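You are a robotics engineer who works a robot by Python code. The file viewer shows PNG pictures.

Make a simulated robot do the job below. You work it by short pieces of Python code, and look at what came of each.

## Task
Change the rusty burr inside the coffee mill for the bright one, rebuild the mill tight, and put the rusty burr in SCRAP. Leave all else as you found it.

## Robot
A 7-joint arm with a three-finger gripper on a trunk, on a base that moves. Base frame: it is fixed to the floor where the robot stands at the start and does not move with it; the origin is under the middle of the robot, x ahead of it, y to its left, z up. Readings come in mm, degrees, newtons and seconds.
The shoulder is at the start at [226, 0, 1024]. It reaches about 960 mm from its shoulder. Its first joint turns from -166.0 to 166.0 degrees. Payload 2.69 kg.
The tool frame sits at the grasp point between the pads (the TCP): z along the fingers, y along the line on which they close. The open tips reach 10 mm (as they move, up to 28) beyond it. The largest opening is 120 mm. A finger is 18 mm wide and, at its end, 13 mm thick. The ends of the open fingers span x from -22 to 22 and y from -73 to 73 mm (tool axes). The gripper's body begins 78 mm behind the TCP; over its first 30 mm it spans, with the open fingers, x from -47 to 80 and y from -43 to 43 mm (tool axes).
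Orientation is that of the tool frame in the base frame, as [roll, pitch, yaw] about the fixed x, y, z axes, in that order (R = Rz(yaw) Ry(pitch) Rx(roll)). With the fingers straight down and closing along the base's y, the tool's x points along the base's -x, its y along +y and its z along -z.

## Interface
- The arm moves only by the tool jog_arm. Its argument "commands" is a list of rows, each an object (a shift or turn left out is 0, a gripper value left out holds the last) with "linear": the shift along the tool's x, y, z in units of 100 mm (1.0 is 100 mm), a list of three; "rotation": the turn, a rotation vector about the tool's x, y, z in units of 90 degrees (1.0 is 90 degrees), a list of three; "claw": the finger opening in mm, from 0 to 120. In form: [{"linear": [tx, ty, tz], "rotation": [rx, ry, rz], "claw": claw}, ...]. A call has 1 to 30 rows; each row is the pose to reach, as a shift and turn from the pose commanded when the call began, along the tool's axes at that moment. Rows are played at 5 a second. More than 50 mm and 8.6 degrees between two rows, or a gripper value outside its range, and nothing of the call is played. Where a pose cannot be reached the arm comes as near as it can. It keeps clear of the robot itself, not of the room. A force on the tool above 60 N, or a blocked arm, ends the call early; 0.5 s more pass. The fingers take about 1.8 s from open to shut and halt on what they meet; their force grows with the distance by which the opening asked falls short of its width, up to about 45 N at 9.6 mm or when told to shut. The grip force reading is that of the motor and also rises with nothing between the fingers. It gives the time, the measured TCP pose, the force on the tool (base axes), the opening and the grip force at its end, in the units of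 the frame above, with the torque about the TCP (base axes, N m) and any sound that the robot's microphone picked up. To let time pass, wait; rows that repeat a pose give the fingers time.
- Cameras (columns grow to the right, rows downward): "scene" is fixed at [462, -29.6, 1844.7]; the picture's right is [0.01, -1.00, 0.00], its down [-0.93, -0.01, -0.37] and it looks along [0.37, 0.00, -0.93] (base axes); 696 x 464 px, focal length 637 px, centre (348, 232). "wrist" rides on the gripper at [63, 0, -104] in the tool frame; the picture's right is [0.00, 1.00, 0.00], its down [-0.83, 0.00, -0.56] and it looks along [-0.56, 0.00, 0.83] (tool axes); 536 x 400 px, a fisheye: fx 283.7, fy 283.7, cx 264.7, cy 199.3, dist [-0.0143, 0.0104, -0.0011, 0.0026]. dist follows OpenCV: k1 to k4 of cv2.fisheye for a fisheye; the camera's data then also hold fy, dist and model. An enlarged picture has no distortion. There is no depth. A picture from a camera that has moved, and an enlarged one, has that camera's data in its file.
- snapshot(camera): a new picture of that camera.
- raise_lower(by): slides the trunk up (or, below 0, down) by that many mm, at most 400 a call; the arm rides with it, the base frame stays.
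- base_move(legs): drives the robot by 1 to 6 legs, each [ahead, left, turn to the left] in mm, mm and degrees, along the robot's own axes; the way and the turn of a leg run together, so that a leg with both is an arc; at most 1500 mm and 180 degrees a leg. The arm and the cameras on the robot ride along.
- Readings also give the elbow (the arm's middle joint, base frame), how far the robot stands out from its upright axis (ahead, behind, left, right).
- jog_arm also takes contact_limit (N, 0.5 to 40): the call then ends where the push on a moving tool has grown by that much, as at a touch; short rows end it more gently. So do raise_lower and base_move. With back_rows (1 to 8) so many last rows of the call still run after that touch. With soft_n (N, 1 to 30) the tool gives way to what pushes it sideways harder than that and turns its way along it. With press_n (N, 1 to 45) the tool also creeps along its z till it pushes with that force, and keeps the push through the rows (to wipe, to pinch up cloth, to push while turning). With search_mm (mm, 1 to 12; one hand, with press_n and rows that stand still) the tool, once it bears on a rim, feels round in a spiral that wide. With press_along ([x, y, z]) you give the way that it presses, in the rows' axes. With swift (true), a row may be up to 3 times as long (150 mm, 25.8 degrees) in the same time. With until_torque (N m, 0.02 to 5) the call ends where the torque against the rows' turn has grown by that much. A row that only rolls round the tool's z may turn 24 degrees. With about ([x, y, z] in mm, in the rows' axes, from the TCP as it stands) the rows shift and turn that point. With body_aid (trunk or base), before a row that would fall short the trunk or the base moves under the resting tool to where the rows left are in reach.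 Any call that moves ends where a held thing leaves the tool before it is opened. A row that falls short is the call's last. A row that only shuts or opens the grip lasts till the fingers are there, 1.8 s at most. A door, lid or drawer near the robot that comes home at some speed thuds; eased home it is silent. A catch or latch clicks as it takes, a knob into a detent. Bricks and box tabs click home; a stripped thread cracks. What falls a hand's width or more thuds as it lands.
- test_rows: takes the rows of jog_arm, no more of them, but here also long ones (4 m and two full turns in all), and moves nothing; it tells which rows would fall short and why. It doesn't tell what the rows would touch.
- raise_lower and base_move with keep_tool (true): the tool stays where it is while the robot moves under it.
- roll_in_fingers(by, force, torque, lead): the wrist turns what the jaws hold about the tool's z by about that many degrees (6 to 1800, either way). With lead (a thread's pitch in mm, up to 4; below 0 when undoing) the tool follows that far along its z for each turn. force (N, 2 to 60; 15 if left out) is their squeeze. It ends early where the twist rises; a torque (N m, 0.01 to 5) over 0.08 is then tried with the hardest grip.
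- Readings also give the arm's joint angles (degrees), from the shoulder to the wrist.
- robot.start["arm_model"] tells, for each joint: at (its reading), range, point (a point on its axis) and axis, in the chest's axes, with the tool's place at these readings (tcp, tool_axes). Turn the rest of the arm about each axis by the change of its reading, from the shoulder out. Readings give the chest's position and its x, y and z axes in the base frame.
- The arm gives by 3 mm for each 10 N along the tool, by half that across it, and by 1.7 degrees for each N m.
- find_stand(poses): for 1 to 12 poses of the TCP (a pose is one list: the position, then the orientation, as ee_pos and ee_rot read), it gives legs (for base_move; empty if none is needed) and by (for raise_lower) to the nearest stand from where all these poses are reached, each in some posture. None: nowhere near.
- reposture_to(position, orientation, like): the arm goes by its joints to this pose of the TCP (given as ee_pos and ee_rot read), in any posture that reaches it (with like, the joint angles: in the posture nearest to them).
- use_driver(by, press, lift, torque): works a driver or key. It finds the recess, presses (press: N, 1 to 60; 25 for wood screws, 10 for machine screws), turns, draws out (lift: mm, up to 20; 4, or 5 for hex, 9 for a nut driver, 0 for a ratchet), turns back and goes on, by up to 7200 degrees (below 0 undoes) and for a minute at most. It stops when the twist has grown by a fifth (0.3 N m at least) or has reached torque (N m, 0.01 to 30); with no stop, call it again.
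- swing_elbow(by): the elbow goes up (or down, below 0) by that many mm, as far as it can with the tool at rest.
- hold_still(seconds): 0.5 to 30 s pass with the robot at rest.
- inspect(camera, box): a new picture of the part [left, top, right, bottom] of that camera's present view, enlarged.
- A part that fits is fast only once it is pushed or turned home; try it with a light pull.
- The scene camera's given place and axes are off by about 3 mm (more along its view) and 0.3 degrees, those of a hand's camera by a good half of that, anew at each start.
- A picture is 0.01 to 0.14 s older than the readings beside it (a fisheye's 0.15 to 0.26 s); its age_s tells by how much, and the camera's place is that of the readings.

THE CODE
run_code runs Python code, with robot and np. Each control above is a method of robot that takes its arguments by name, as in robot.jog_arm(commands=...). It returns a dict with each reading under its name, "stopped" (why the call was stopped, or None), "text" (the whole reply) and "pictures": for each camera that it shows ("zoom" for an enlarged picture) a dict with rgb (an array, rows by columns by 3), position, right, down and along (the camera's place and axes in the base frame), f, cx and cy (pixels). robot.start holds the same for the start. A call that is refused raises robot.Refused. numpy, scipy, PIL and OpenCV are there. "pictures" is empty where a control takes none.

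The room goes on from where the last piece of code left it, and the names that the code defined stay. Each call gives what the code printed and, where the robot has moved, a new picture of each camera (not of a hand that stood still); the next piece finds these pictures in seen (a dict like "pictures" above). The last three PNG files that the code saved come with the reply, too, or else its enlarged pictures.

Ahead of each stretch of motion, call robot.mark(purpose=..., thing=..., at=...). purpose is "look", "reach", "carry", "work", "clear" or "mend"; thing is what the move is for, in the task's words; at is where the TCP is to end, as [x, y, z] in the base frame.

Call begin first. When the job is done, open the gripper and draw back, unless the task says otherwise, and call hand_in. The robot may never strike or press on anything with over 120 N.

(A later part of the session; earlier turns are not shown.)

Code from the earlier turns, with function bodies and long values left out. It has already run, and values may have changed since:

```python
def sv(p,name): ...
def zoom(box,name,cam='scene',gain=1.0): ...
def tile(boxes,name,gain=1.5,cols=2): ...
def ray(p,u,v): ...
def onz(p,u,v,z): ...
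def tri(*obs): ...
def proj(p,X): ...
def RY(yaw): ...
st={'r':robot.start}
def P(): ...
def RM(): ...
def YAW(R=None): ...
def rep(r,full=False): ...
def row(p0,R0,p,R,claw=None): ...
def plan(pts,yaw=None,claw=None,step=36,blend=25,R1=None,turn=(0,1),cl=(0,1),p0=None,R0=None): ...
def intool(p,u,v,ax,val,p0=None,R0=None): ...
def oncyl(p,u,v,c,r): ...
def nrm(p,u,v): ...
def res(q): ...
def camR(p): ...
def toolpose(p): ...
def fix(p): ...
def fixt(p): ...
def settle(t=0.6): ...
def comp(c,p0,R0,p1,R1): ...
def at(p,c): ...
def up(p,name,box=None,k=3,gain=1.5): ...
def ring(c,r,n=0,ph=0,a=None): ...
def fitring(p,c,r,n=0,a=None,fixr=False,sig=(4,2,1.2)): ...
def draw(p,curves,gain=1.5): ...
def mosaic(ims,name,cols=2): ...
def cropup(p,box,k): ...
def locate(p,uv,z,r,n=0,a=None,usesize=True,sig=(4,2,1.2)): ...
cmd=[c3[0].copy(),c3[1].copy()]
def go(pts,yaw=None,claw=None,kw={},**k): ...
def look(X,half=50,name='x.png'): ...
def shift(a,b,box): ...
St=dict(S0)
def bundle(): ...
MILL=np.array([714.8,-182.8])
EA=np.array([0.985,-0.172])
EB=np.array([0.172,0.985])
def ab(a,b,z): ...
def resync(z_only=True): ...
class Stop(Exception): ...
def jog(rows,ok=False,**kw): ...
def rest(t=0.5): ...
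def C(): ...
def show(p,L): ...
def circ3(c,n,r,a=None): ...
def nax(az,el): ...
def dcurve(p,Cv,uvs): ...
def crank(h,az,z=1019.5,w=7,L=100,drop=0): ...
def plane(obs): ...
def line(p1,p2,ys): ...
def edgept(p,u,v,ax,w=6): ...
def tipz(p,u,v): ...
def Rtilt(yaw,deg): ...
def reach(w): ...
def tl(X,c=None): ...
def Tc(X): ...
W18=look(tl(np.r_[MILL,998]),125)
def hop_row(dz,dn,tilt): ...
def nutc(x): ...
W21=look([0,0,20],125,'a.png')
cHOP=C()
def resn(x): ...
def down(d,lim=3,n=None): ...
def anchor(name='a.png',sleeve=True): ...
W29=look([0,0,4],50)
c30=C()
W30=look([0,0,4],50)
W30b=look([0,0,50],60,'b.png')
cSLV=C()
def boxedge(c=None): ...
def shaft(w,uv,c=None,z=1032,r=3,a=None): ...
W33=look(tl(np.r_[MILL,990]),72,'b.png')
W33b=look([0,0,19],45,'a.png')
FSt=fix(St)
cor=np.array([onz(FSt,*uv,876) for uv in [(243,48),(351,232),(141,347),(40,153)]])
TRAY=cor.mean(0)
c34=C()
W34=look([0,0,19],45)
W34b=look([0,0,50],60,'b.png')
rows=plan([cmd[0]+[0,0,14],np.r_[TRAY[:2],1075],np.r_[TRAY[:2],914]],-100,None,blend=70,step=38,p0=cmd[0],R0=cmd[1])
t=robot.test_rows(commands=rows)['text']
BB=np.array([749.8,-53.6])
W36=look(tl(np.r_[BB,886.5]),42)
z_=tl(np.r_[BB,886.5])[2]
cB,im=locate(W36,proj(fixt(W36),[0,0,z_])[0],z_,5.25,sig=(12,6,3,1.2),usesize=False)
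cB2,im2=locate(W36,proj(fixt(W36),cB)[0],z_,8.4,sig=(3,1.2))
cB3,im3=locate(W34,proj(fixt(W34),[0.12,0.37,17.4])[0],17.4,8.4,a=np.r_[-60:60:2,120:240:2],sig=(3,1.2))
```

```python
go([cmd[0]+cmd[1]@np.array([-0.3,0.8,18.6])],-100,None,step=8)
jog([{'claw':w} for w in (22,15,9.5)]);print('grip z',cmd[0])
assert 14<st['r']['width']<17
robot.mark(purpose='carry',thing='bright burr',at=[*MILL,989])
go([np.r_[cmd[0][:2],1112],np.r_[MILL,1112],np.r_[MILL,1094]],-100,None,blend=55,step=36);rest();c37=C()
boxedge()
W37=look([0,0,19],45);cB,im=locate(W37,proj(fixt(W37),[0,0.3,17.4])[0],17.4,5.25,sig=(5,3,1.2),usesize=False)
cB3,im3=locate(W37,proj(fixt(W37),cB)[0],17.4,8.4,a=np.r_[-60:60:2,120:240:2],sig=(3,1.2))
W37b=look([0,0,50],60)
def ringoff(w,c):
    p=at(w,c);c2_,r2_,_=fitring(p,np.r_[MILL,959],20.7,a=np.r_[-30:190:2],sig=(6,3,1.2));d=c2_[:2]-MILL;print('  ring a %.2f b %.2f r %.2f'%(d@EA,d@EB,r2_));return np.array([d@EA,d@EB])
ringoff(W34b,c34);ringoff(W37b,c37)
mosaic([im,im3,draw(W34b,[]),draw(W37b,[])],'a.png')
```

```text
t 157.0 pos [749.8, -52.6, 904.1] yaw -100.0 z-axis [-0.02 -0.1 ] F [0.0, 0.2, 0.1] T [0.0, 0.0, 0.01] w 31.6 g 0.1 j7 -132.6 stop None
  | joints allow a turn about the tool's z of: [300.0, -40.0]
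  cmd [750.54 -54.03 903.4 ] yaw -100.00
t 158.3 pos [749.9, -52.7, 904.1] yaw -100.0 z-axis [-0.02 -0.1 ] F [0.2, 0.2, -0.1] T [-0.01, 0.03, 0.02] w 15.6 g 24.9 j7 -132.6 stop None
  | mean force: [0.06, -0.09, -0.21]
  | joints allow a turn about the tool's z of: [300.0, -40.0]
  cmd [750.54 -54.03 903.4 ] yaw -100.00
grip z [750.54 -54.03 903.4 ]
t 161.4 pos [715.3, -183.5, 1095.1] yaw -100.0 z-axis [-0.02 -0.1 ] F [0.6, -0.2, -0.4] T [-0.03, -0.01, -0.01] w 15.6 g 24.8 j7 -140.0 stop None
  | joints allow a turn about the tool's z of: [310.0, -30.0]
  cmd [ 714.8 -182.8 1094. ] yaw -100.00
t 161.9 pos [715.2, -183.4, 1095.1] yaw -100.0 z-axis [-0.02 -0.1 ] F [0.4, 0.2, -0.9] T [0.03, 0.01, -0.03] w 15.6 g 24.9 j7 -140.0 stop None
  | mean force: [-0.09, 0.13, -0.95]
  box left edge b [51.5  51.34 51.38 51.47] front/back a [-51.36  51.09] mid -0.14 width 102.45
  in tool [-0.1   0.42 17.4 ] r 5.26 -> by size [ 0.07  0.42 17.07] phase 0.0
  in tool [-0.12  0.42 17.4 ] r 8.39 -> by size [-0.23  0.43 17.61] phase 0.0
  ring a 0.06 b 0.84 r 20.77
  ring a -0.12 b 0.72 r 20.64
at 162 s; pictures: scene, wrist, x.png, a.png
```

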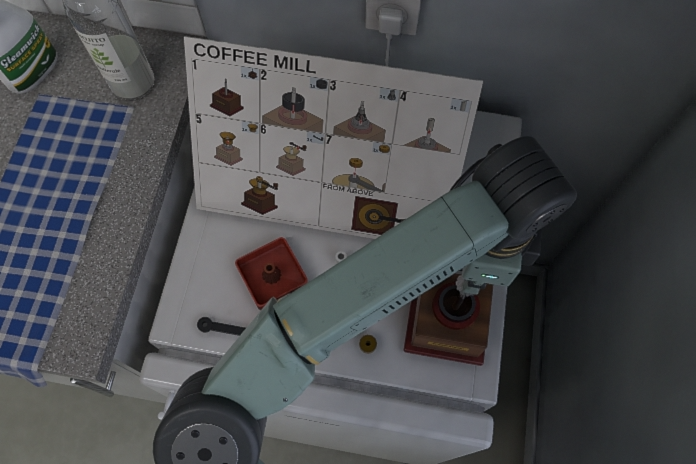

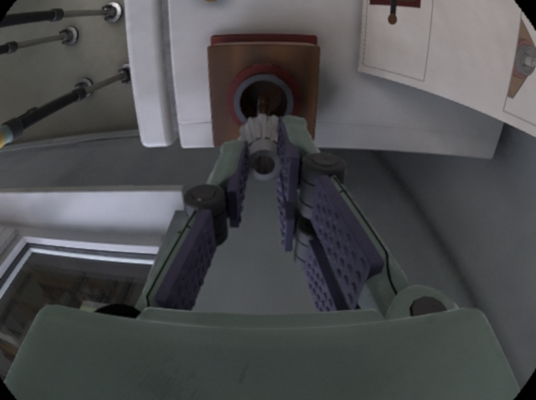

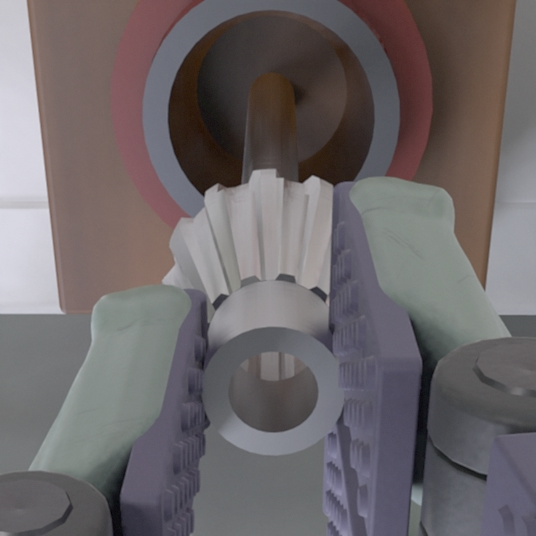

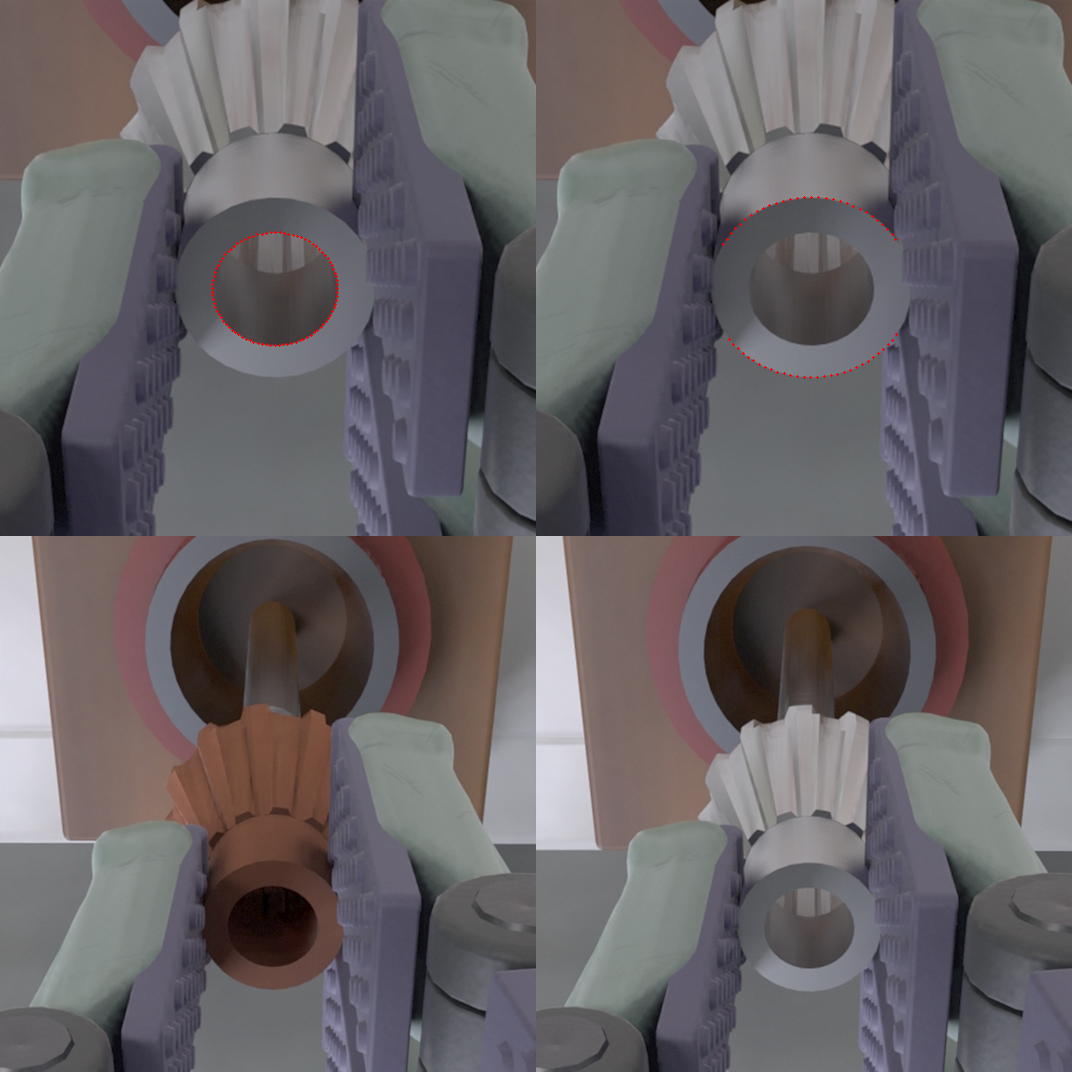

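```python
cmd[0]+=np.r_[0.15*EA,1.2]
def slide(zend,lim=5,fast=4.8,slow=1.5,slowlen=7,xy=None):
    z0=cmd[0][2];xy=MILL if xy is None else xy
    zs=list(np.linspace(z0,zend+slowlen,int(np.ceil((z0-zend-slowlen)/fast))+1)[1:]) if z0>zend+slowlen else []
    z1=zs[-1] if zs else z0
    zs+=list(np.linspace(z1,zend,int(np.ceil((z1-zend)/slow))+1)[1:])
    r=jog([row(cmd[0],cmd[1],np.r_[xy,z],cmd[1]) for z in zs],ok=True,contact_limit=lim)
    if r['stopped']: cmd[0][:2]=xy;resync()
    return r
slide(985);rest();c38=C()
W38=look(tl(np.r_[MILL,990]),72);boxedge()
W38b=look([0,0,19],45)
mosaic([draw(W33,[]),draw(W38,[]),draw(W33b,[]),draw(W38b,[])],'a.png')
```

```text
t 164.1 pos [715.5, -181.9, 1066.0] yaw -100.0 z-axis [-0.02 -0.1 ] F [-0.2, 0.0, 0.6] T [0.01, 0.01, 0.0] w 15.6 g 24.2 j7 -141.3 stop stopped in row 8: the force on the tool changed by as much as was asked; the commanded pose now lies on the row's line, as far along as the tool got
  | joints allow a turn about the tool's z of: [310.0, -30.0]
  | stopped in row 8: the force on the tool changed by as much as was asked; the commanded pose now lies on the row's line, as far along as the tool got
  (cmd not updated)
  resync [ 715.44 -181.68 1065.7 ] -> [ 714.8 -182.8 1065.7]
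t 164.6 pos [715.5, -181.9, 1066.0] yaw -100.0 z-axis [-0.02 -0.1 ] F [-0.5, -0.5, 0.0] T [-0.05, 0.01, 0.0] w 15.6 g 25.0 j7 -141.3 stop None
  | mean force: [-0.13, -0.29, -0.07]
  box left edge b [51.23 51.27 51.36 51.42] front/back a [-51.56  51.22] mid -0.17 width 102.78
at 165 s; pictures: scene, wrist, x.png, a.png
```

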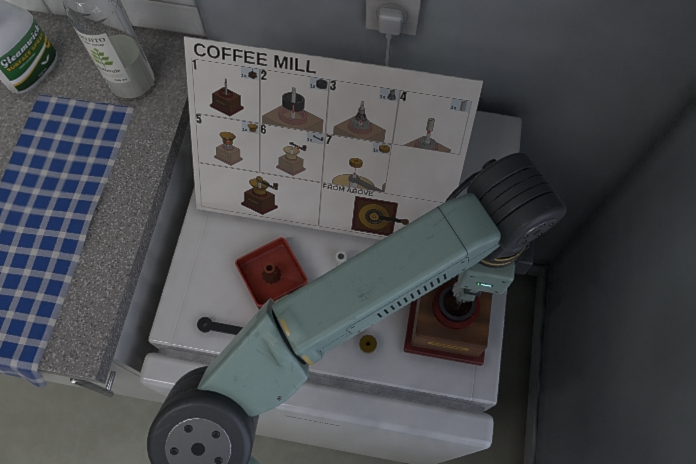

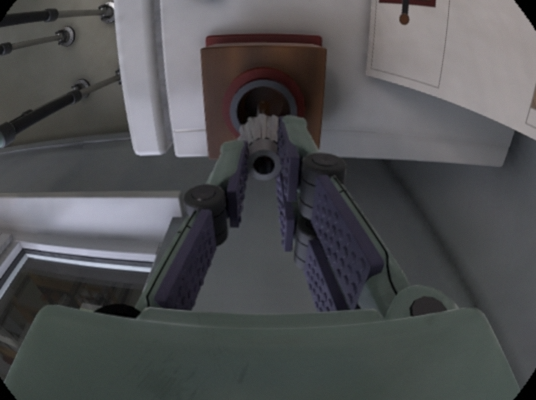

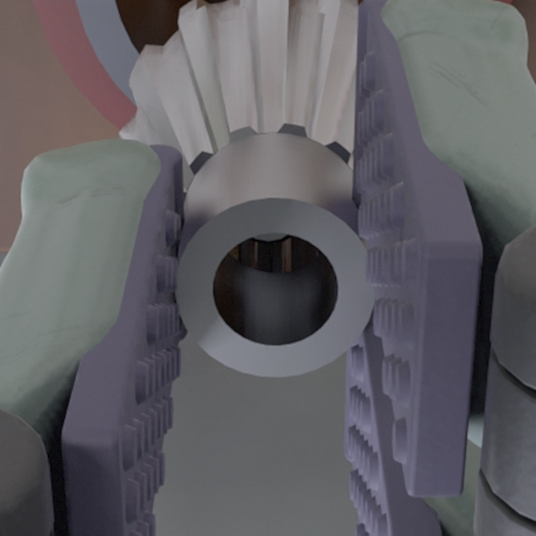

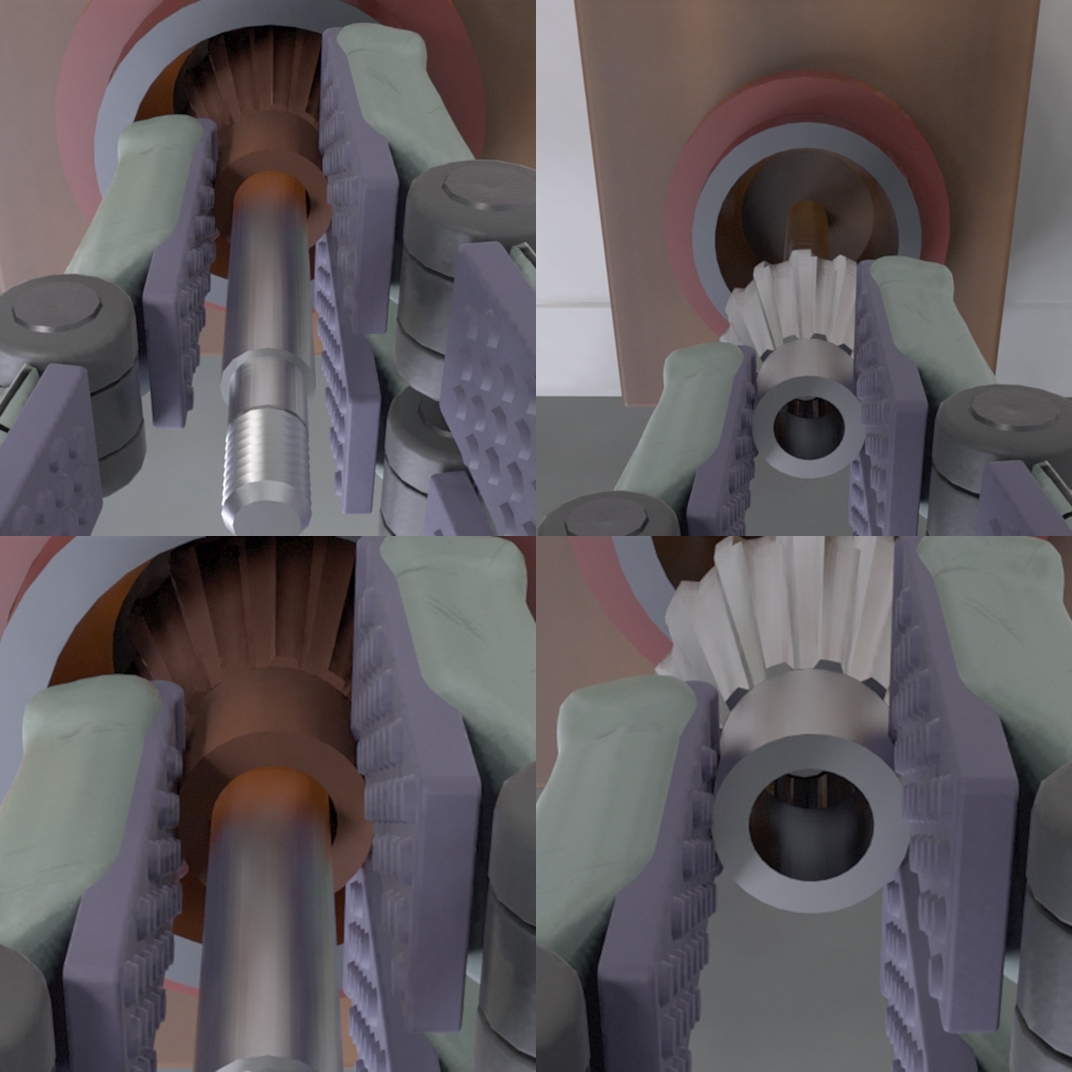

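```python
XY=MILL-0.55*EA+0.25*EB
jog([row(cmd[0],cmd[1],np.r_[XY,cmd[0][2]+0.3],cmd[1])])
slide(985,xy=XY);rest();c38=C()
W38=look(tl(np.r_[MILL,990]),72);boxedge()
W38b=look([0,0,19],45)
mosaic([draw(W33,[]),draw(W38,[]),draw(W33b,[]),draw(W38b,[])],'a.png')
```

```text
t 165.1 pos [714.2, -181.7, 1065.0] yaw -100.0 z-axis [-0.02 -0.1 ] F [0.1, 0.2, -0.2] T [-0.01, 0.0, 0.0] w 15.6 g 24.2 j7 -141.5 stop None
  | joints allow a turn about the tool's z of: [310.0, -30.0]
  cmd [ 714.3  -182.46 1066.  ] yaw -100.00
t 170.0 pos [714.8, -182.1, 988.2] yaw -100.0 z-axis [-0.02 -0.1 ] F [0.2, 0.2, 1.1] T [0.03, -0.02, 0.01] w 15.6 g 24.9 j7 -144.2 stop stopped in row 21: the force on the tool changed by as much as was asked; the commanded pose now lies on the row's line, as far along as the tool got
  | joints allow a turn about the tool's z of: [320.0, -30.0]
  | stopped in row 21: the force on the tool changed by as much as was asked; the commanded pose now lies on the row's line, as far along as the tool got
  (cmd not updated)
  resync [ 714.49 -182.41  988.74] -> [ 714.3  -182.46  988.74]
t 170.5 pos [714.7, -182.1, 988.2] yaw -100.0 z-axis [-0.02 -0.1 ] F [-0.3, -0.5, 0.2] T [-0.01, -0.05, -0.03] w 15.6 g 24.4 j7 -144.2 stop None
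  | mean force: [0.48, 0.17, 0.1]
  box left edge b [51.44 51.52 51.61 51.63] front/back a [-51.73  50.65] mid -0.54 width 102.39
at 170 s; pictures: scene, wrist, x.png, a.png
```

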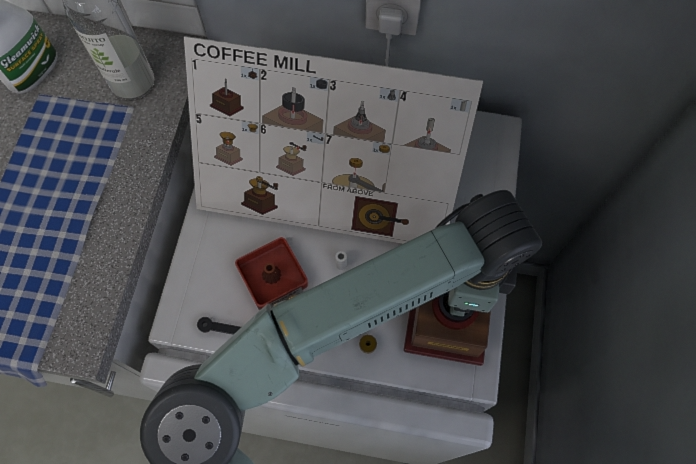

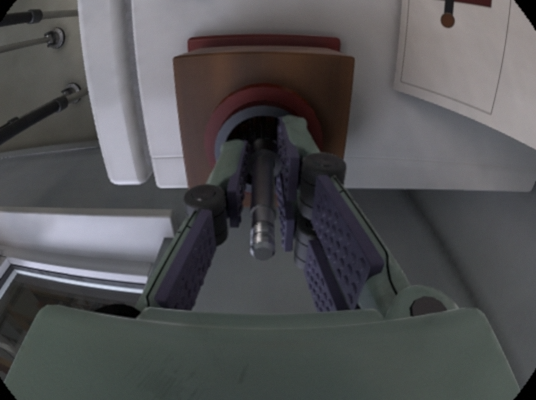

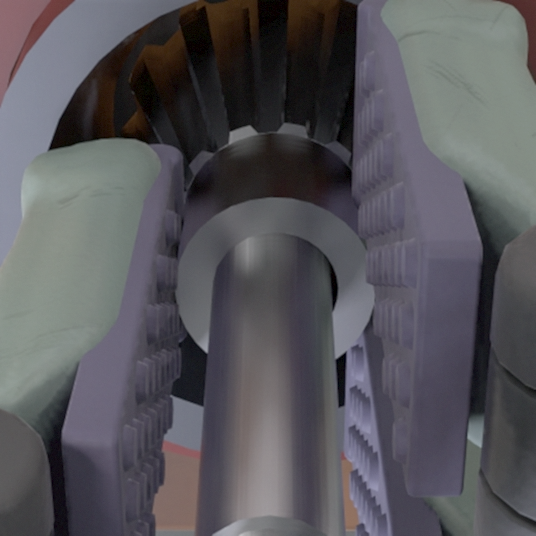

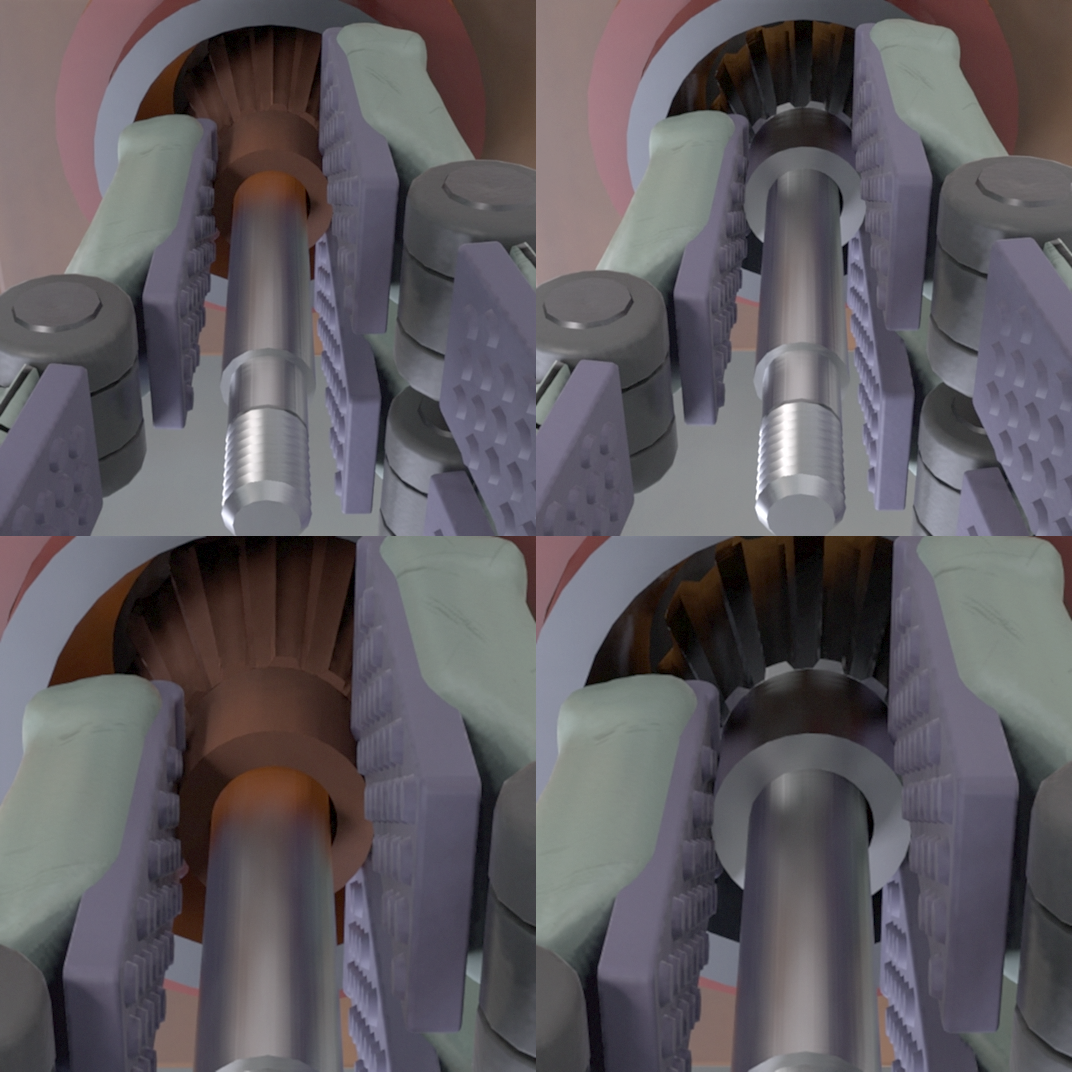

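```python
robot.mark(purpose='clear',thing='bright burr',at=(cmd[0]+[0,0,25]).tolist())
jog([{'linear':[0,0,-d/100],'claw':w} for w,d in ((18,0),(25,0.5),(33,1.5))])
robot.mark(purpose='reach',thing='sleeve of the coffee mill',at=cSLV[0].tolist())
go([np.r_[XY,1018],ab(0,75,1018),ab(62,183,975),ab(62,183,922)],-100,None,blend=30,step=30);rest();c39=C()
z_=922-cSLV[0][2]+4.4
W39=look([0,0,z_],45)
cB,im=locate(W39,proj(fixt(W39),[0,0,z_])[0],z_,5.25,sig=(12,6,3,1.2),usesize=False)
cB2,im2=locate(W39,proj(fixt(W39),cB)[0],z_,8.85,sig=(3,1.2))
cB3,im3=locate(W30,proj(fixt(W30),[0.2,0.35,4.4])[0],4.4,5.25,sig=(3,1.2))
mosaic([im,im2],'a.png')
S16=zoom([432,284,477,319],'b.png','scene',2.0)
```

```text
t 171.6 pos [715.3, -183.0, 989.3] yaw -100.0 z-axis [-0.02 -0.1 ] F [-0.4, 0.3, 0.0] T [-0.01, 0.01, -0.02] w 32.9 g 0.1 j7 -144.2 stop None
  | joints allow a turn about the tool's z of: [320.0, -30.0]
  cmd [ 714.3  -182.46  990.24] yaw -100.00
t 174.6 pos [807.6, -13.0, 920.6] yaw -100.0 z-axis [-0.02 -0.1 ] F [-0.7, 0.7, -0.2] T [-0.02, 0.02, 0.0] w 32.9 g 0.2 j7 -120.9 stop None
  | joints allow a turn about the tool's z of: [290.0, -60.0]
  cmd [807.35 -13.21 922.  ] yaw -100.00
t 175.1 pos [807.4, -13.3, 920.4] yaw -100.0 z-axis [-0.02 -0.1 ] F [0.3, -0.5, -0.4] T [0.02, 0.0, 0.01] w 32.9 g 0.1 j7 -120.9 stop None
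  | mean force: [0.07, 0.14, 0.43]
  in tool [-0.78  0.77 31.44] r 5.29 -> by size [-0.3   0.76 30.4 ] phase 0.0
  in tool [-0.77  0.76 31.44] r 8.92 -> by size [-0.25  0.75 30.31] phase 0.0
  in tool [0.2  0.32 4.4 ] r 5.25 -> by size [0.21 0.32 4.39] phase 0.0
at 175 s; pictures: scene, wrist, x.png, a.png, b.png
```

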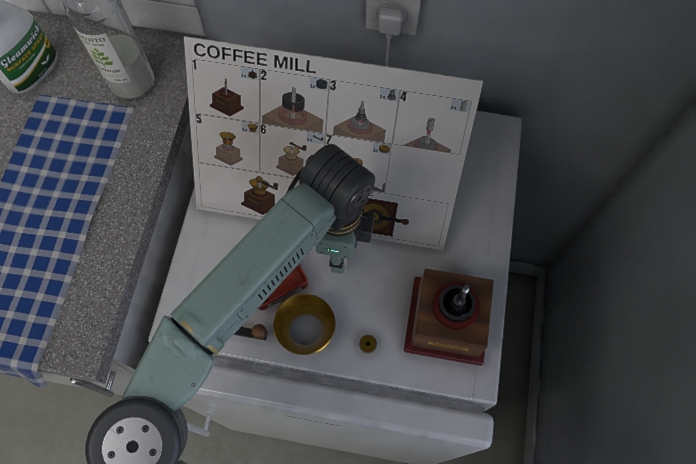

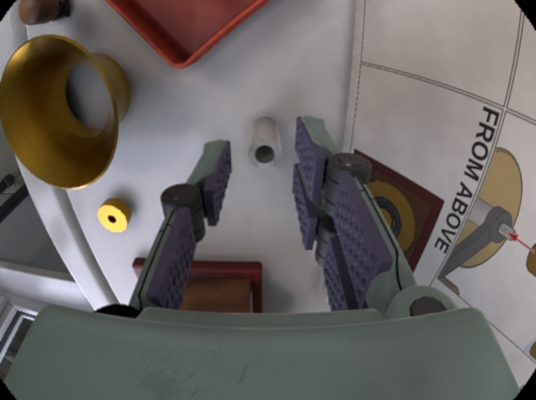

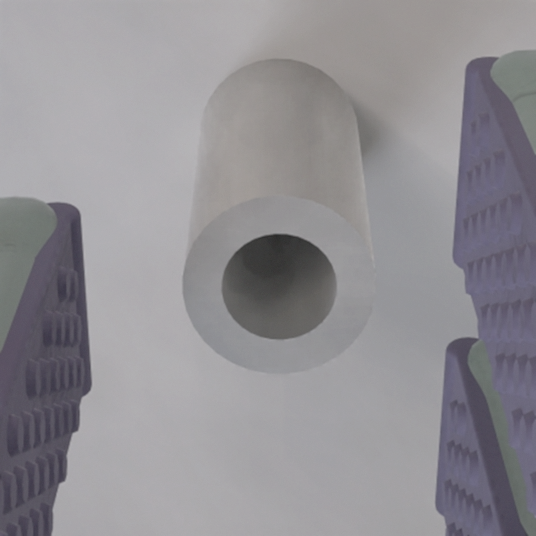

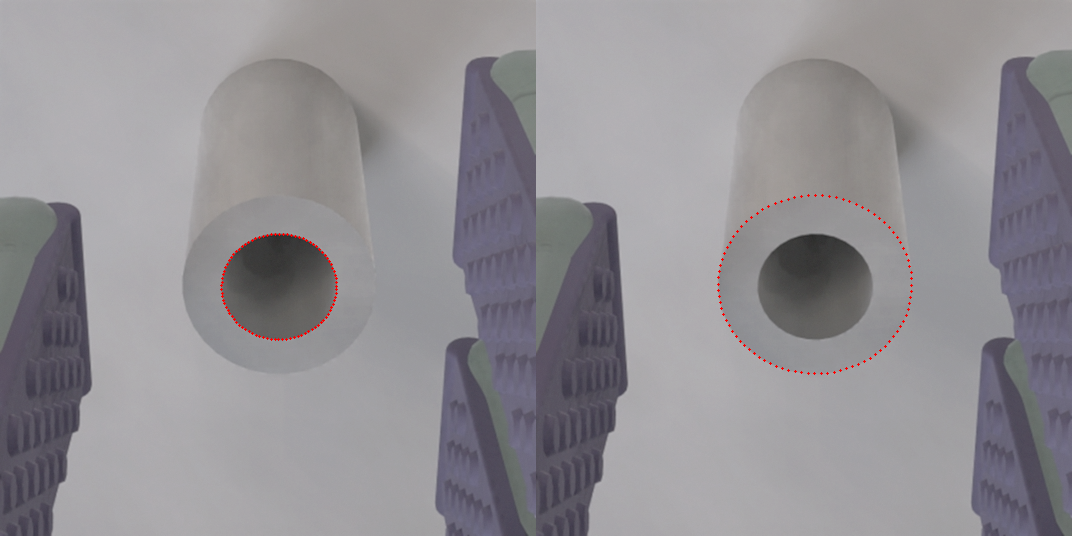

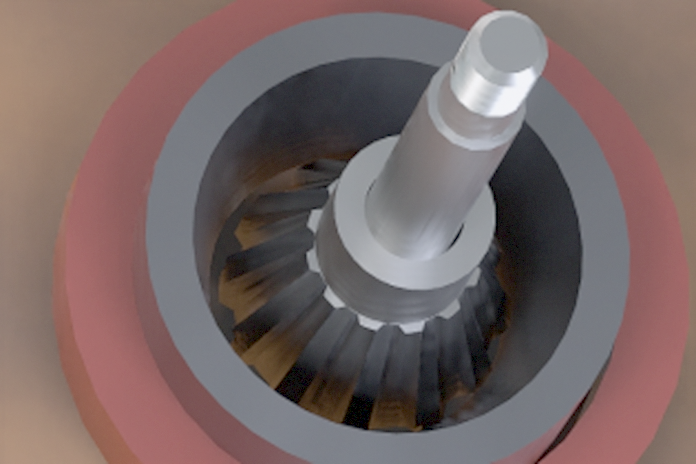

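```python
cmd[0][2]-=1.1
go([cmd[0]+cmd[1]@np.array([-0.4,0.4,25.9])],-100,None,step=10)
jog([{'claw':w} for w in (23,16,11)])
assert 15<st['r']['width']<18
robot.mark(purpose='carry',thing='sleeve of the coffee mill',at=[*MILL,1016])
go([np.r_[cmd[0][:2],1102],np.r_[XY,1102],np.r_[XY,1083]],-100,None,blend=55,step=36);rest();c40=C()
boxedge()
W40=look([0,0,4],50);cS2,im2=locate(W40,proj(fixt(W40),[0.1,0.3,4.4])[0],4.4,5.25,sig=(6,3,1.2))
W40b=look([0,0,50],60)
ringoff(W30b,c30);ro=ringoff(W40b,c40)
print('shoulder shift',shift(W30b,W40b,(232,185,308,232)),'sleeve bottom',shift(W30b,W40b,(205,245,335,300)))
mosaic([im2,draw(W30b,[]),draw(W40,[]),draw(W40b,[])],'a.png')
```

```text
t 176.3 pos [808.1, -14.4, 894.5] yaw -100.0 z-axis [-0.02 -0.1 ] F [-0.1, 0.2, 0.2] T [-0.03, 0.0, -0.01] w 32.9 g 0.0 j7 -121.6 stop None
  | joints allow a turn about the tool's z of: [290.0, -60.0]
  cmd [807.67 -13.67 895.  ] yaw -100.00
t 177.6 pos [808.2, -14.3, 894.3] yaw -100.0 z-axis [-0.02 -0.1 ] F [0.2, 0.6, 0.6] T [0.01, 0.0, 0.02] w 16.5 g 19.6 j7 -121.6 stop None
  | mean force: [0.29, -0.27, -0.06]
  | joints allow a turn about the tool's z of: [290.0, -60.0]
  cmd [807.67 -13.67 895.  ] yaw -100.00
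t 181.1 pos [714.9, -180.9, 1083.9] yaw -100.0 z-axis [-0.02 -0.1 ] F [0.2, 0.8, 0.6] T [0.02, 0.0, -0.01] w 16.5 g 18.7 j7 -141.6 stop None
  | joints allow a turn about the tool's z of: [310.0, -30.0]
  cmd [ 714.3  -182.46 1083.  ] yaw -100.00
t 181.6 pos [715.0, -180.9, 1083.8] yaw -100.0 z-axis [-0.02 -0.1 ] F [0.3, -0.3, 0.0] T [0.0, 0.0, 0.0] w 16.5 g 19.1 j7 -141.6 stop None
  | mean force: [0.4, -0.08, -0.08]
  box left edge b [51.28 51.33 51.34 51.39] front/back a [-51.45  51.39] mid -0.03 width 102.85
  in tool [0.1  0.14 4.4 ] r 5.24 -> by size [0.01 0.14 4.55] phase 0.0
  ring a -0.19 b 0.75 r 20.72
  ring a 0.06 b 0.44 r 20.71
shoulder shift (array([ 4.58, 13.31]), 0.9580853581428528) sleeve bottom (array([ 0.38, -0.75]), 0.9759113788604736)
at 182 s; pictures: scene, wrist, x.png, a.png
```

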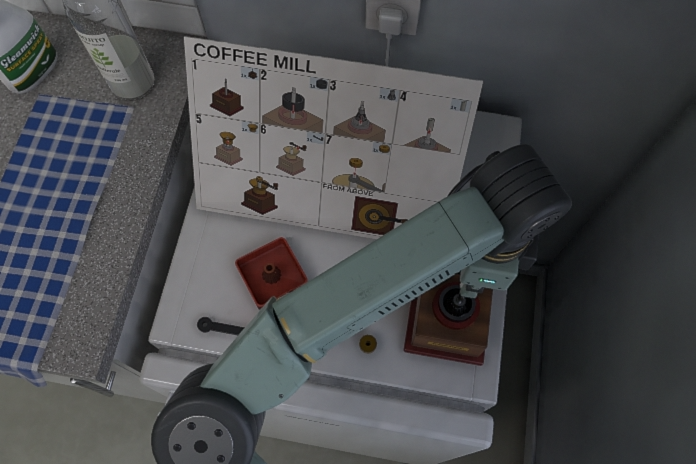

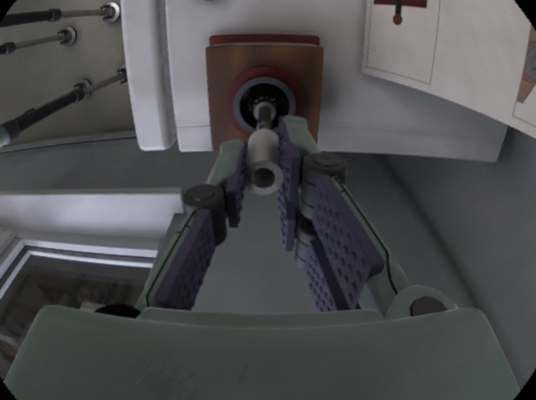

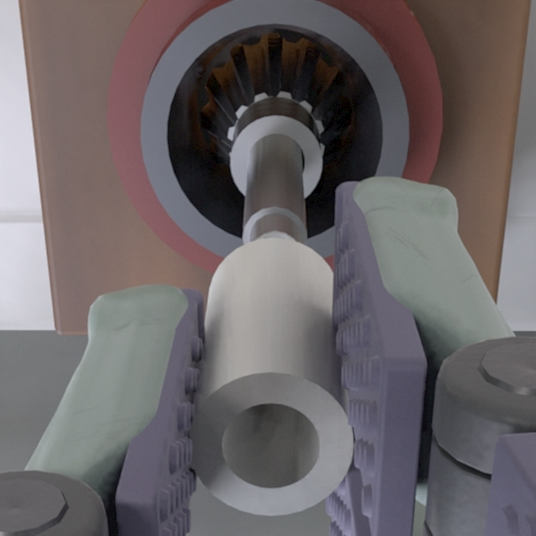

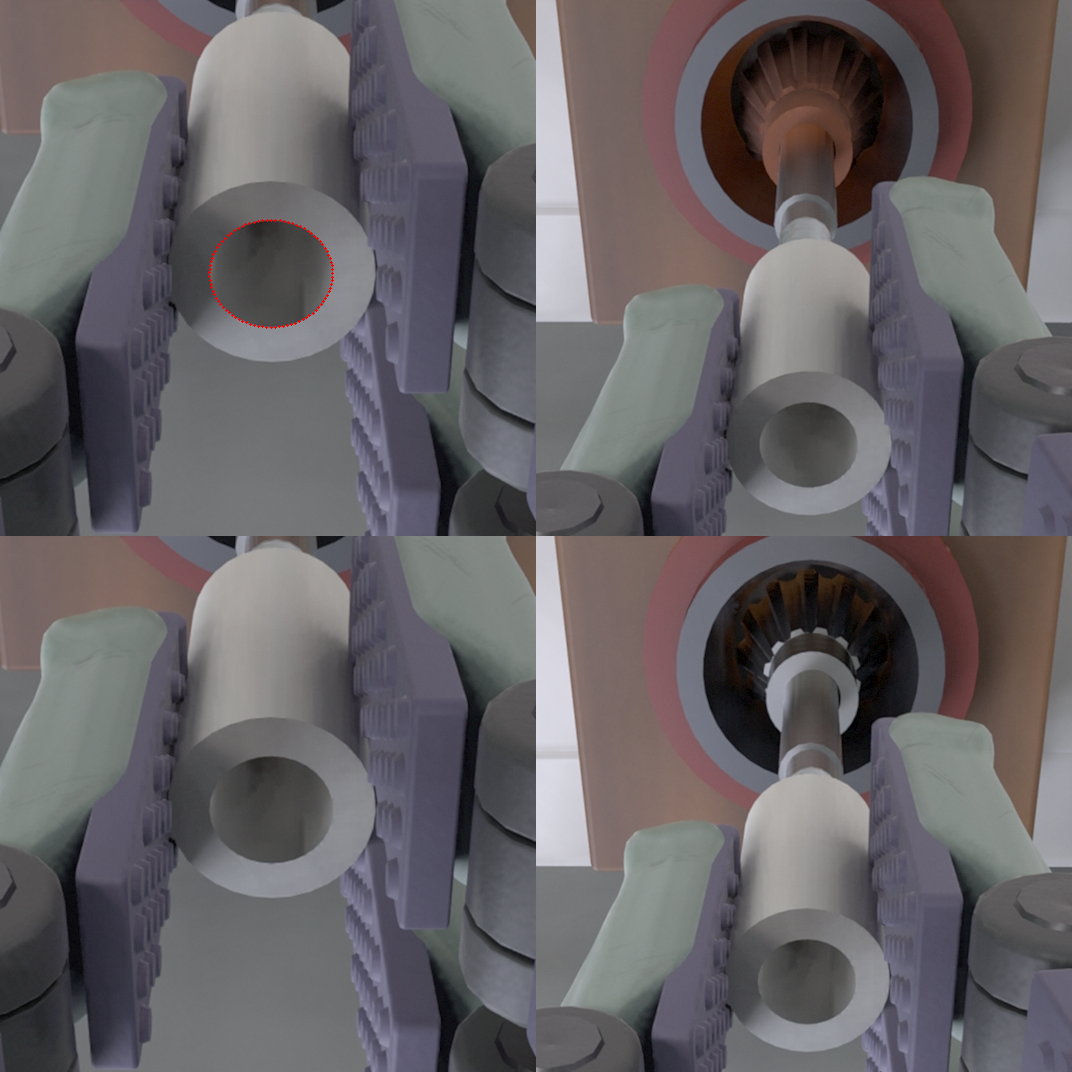

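```python
slide(1012,xy=XY+0.05*EA);rest();c41=C()
W41=look([0,0,4],50)
mosaic([draw(W29,[]),draw(W41,[])],'a.png')
```

```text
t 186.0 pos [713.9, -183.0, 1017.1] yaw -100.0 z-axis [-0.02 -0.1 ] F [0.0, 0.2, 1.0] T [0.0, 0.0, -0.01] w 16.5 g 19.5 j7 -144.2 stop stopped in row 19: the force on the tool changed by as much as was asked; the commanded pose now lies on the row's line, as far along as the tool got
  | joints allow a turn about the tool's z of: [320.0, -30.0]
  | stopped in row 19: the force on the tool changed by as much as was asked; the commanded pose now lies on the row's line, as far along as the tool got
  (cmd not updated)
  resync [ 713.63 -182.67 1016.67] -> [ 714.35 -182.47 1016.67]
t 186.5 pos [713.9, -183.0, 1017.1] yaw -100.0 z-axis [-0.02 -0.1 ] F [-0.5, 0.1, 0.0] T [0.0, 0.03, -0.01] w 16.5 g 19.5 j7 -144.2 stop None
  | mean force: [0.26, -0.39, 0.57]
at 187 s; pictures: scene, wrist, x.png, a.png
```

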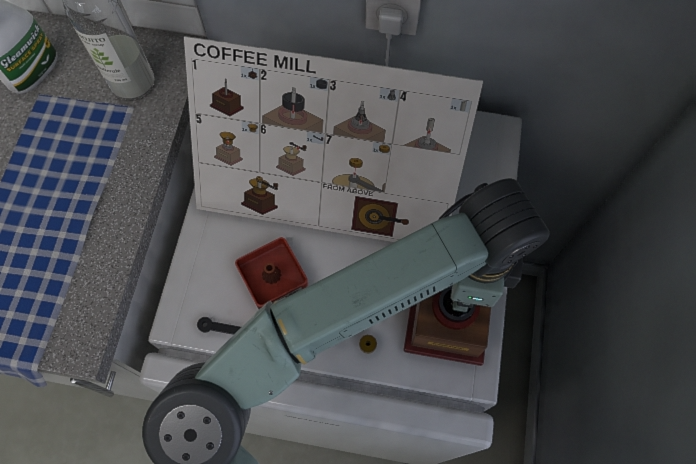

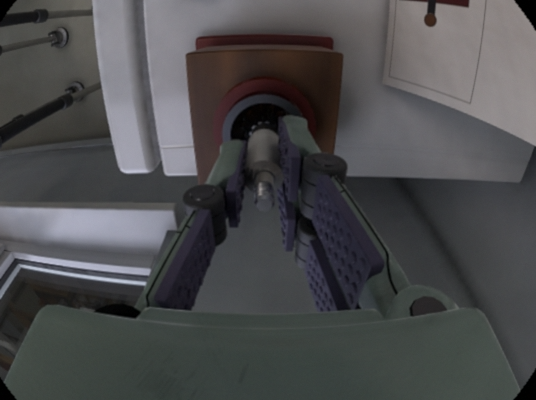

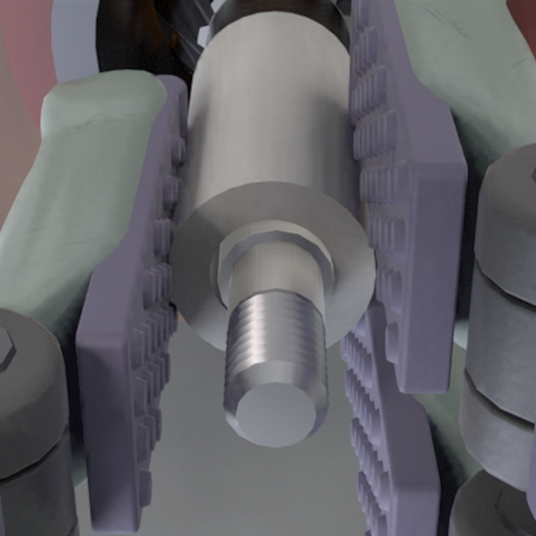

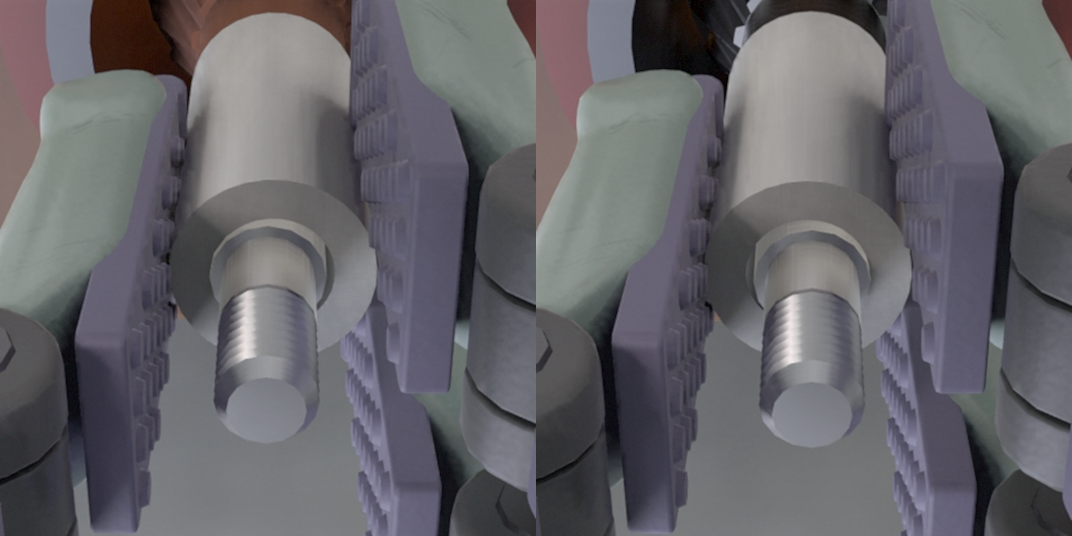

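```python
cmd[0][2]=1016
robot.mark(purpose='clear',thing='sleeve of the coffee mill',at=(cmd[0]+[0,0,25]).tolist())
jog([{'linear':[0,0,-d/100],'claw':w} for w,d in ((19,0),(27,0.5),(36,1.5))])
robot.mark(purpose='reach',thing='hopper of the coffee mill',at=cHOP[0].tolist())
HXY=np.array([695.3,38.6])
go([ab(0,60,1030),np.r_[HXY,1000],np.r_[HXY,928]],-100,114,blend=45,step=30,cl=(0,0.7));rest();c42=C()
arc=np.r_[-55:55:2,135:225:2]
h21,im0=locate(W21,proj(fixt(W21),[0,0,6])[0],6,45.3,a=arc,sig=(3,2,1.2))
h18,im1=locate(W18,proj(fixt(W18),[0,0,6])[0],6,45.3,a=arc,sig=(3,2,1.2))
W42=look([0,0,26.5],110)
h42,im2=locate(W42,proj(fixt(W42),[0,0,26.5])[0],26.5,45.3,a=arc,sig=(3,2,1.2))
mosaic([im0,im2],'a.png')
```

```text
t 187.7 pos [714.8, -181.3, 1017.3] yaw -100.0 z-axis [-0.02 -0.1 ] F [-0.3, 0.3, 0.6] T [-0.02, 0.0, -0.03] w 35.8 g 0.0 j7 -144.1 stop None
  | joints allow a turn about the tool's z of: [320.0, -30.0]
  cmd [ 714.35 -182.47 1017.5 ] yaw -100.00
t 190.8 pos [694.6, 38.8, 926.9] yaw -100.0 z-axis [ 0.26 -0.25] F [1.0, 0.5, 0.4] T [-0.03, -0.02, -0.01] w 114.4 g 0.1 j7 -128.3 stop None
  | joints allow a turn about the tool's z of: [300.0, -50.0]
  cmd [695.3  38.6 928. ] yaw -100.00
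t 191.3 pos [694.7, 38.6, 926.9] yaw -100.0 z-axis [ 0.26 -0.25] F [-0.7, -1.5, 0.0] T [0.0, -0.01, 0.0] w 114.4 g 0.1 j7 -128.3 stop None
  | mean force: [-0.16, 0.1, 0.17]
  in tool [ 1.53 -0.01  6.  ] r 46.23 -> by size [ 2.75 -0.    3.76] phase 0.0
  in tool [0.77 0.04 6.  ] r 45.34 -> by size [0.83 0.04 5.9 ] phase 0.0
  in tool [ 0.83  0.47 26.5 ] r 46.80 -> by size [ 2.8   0.46 22.29] phase 0.0
at 191 s; pictures: scene, wrist, x.png, a.png
```

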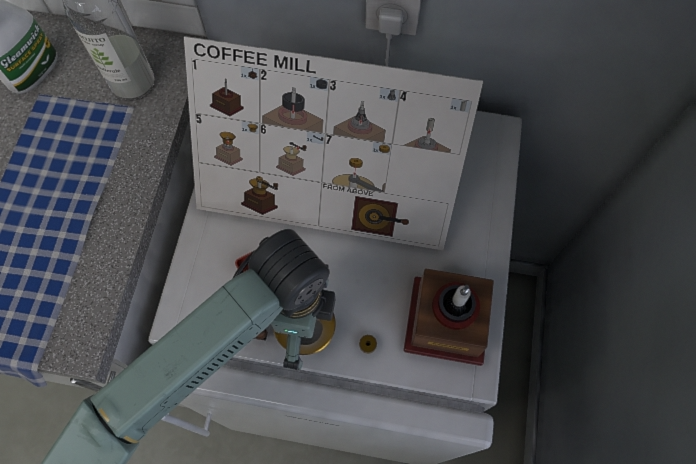

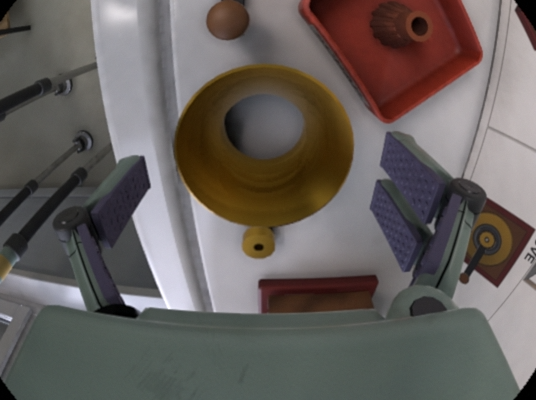

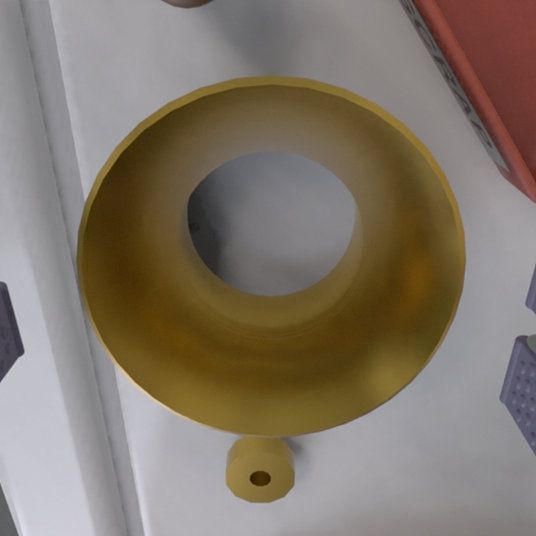

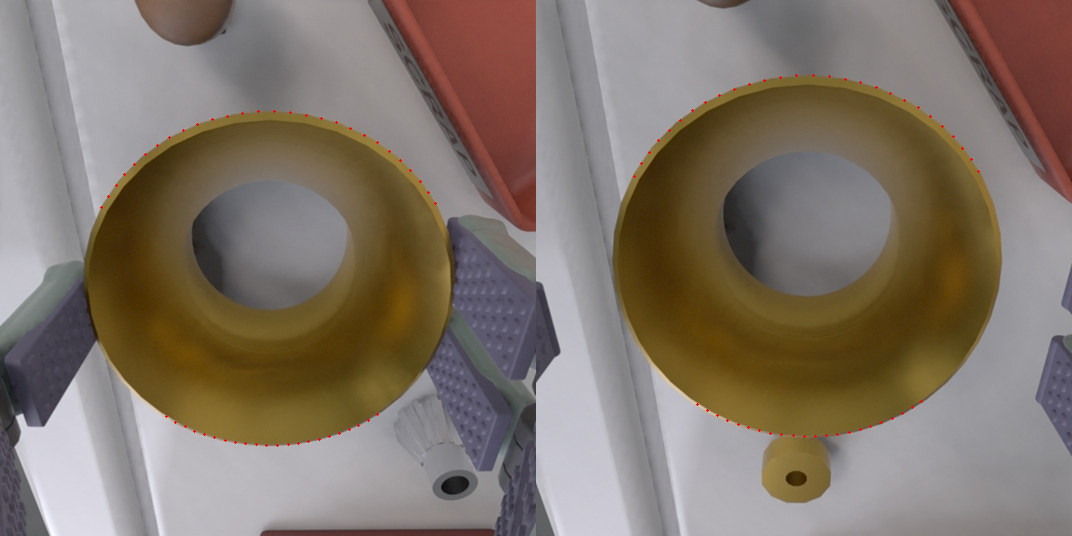

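```python
cmd[0][2]-=1.3
go([cmd[0]+cmd[1]@np.array([0.3,0.46,19.0])],-100,None,step=10)
jog([{'claw':w} for w in (102,94,88)])
assert 91<st['r']['width']<95
robot.mark(purpose='carry',thing='hopper of the coffee mill',at=[*MILL,1003.5])
rows=plan([np.r_[cmd[0][:2],1060],ab(-20,75,1130),np.r_[XY,1130],np.r_[XY,1026]],-100,None,blend=40,step=32,p0=cmd[0],R0=cmd[1])
print(np.array([cmd[0]+cmd[1]@np.array(x['linear'])*100 for x in rows])[8:]-np.r_[MILL,58])
jog(rows);rest();c43=C()
boxedge()
W43=look([0,0,20],125);h43,im0=locate(W43,proj(fixt(W43),[1.5,0,6])[0],6,46.2,a=arc,sig=(2,1.2))
W43b=look([0,0,45],60);pt=fixt(W43b)
cb,rb,_=fitring(pt,[0.5,0,58],26,a=np.r_[105:160:2,200:255:2],sig=(4,2,1.2));print('hopper bottom',cb,rb)
W43c=look(tl(np.r_[MILL,1028]),30);d,im=shaft(W43c,proj(at(W43c,c43),np.r_[MILL,1032])[0])
mosaic([im0,draw(pt,[ring(cb,rb)],2),im],'a.png')
```

```text
t 192.0 pos [695.8, 38.8, 909.6] yaw -100.0 z-axis [ 0.18 -0.13] F [-0.3, 0.3, 0.1] T [0.01, -0.01, -0.04] w 114.4 g 0.0 j7 -128.6 stop None
  | joints allow a turn about the tool's z of: [300.0, -50.0]
  cmd [695.81  38.82 907.7 ] yaw -100.00
t 193.8 pos [696.2, 38.8, 909.6] yaw -100.0 z-axis [ 0.28 -0.15] F [0.9, 0.2, 0.5] T [0.02, -0.01, 0.0] w 92.5 g 16.3 j7 -128.6 stop None
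  | mean force: [-0.01, 0.03, -0.1]
  | joints allow a turn about the tool's z of: [300.0, -50.0]
  cmd [695.81  38.82 907.7 ] yaw -100.00
[[ -14.49  168.26 1027.88]
 [ -12.11  140.14 1041.53]
 [  -9.73  112.01 1055.14]
 [  -7.28   82.78 1066.06]
 [  -4.74   52.06 1071.47]
 [  -2.2    21.15 1069.16]
 [  -0.63    1.9  1046.24]
 [  -0.5     0.34 1018.15]
 [  -0.5     0.34  996.21]
 [  -0.5     0.34  980.54]
 [  -0.5     0.34  971.13]
 [  -0.5     0.34  968.  ]]
t 198.1 pos [714.4, -181.8, 1027.4] yaw -100.0 z-axis [ 0.26 -0.25] F [0.1, 0.3, -1.8] T [-0.04, 0.0, -0.02] w 92.5 g 16.1 j7 -143.0 stop None
  | joints allow a turn about the tool's z of: [320.0, -30.0]
  cmd [ 714.3  -182.46 1026.  ] yaw -100.00
t 198.6 pos [714.3, -181.8, 1027.6] yaw -100.0 z-axis [ 0.18 -0.13] F [0.4, -0.9, -0.8] T [0.02, -0.07, -0.01] w 92.5 g 15.9 j7 -143.0 stop None
  | mean force: [-0.06, -0.15, -1.02]
  box left edge b [51.68 51.8  51.82 51.86] front/back a [-52.22  49.98] mid -1.12 width 102.20
  in tool [1.65 0.1  6.  ] r 46.05 -> by size [1.45 0.1  6.36] phase 0.0
hopper bottom [ 0.97 -0.2  58.  ] 26.51973259625373
  shaft z 1032 offset [-0.49  0.76] (a -0.61 b 0.67) r 2.93
at 199 s; pictures: scene, wrist, x.png, a.png
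```

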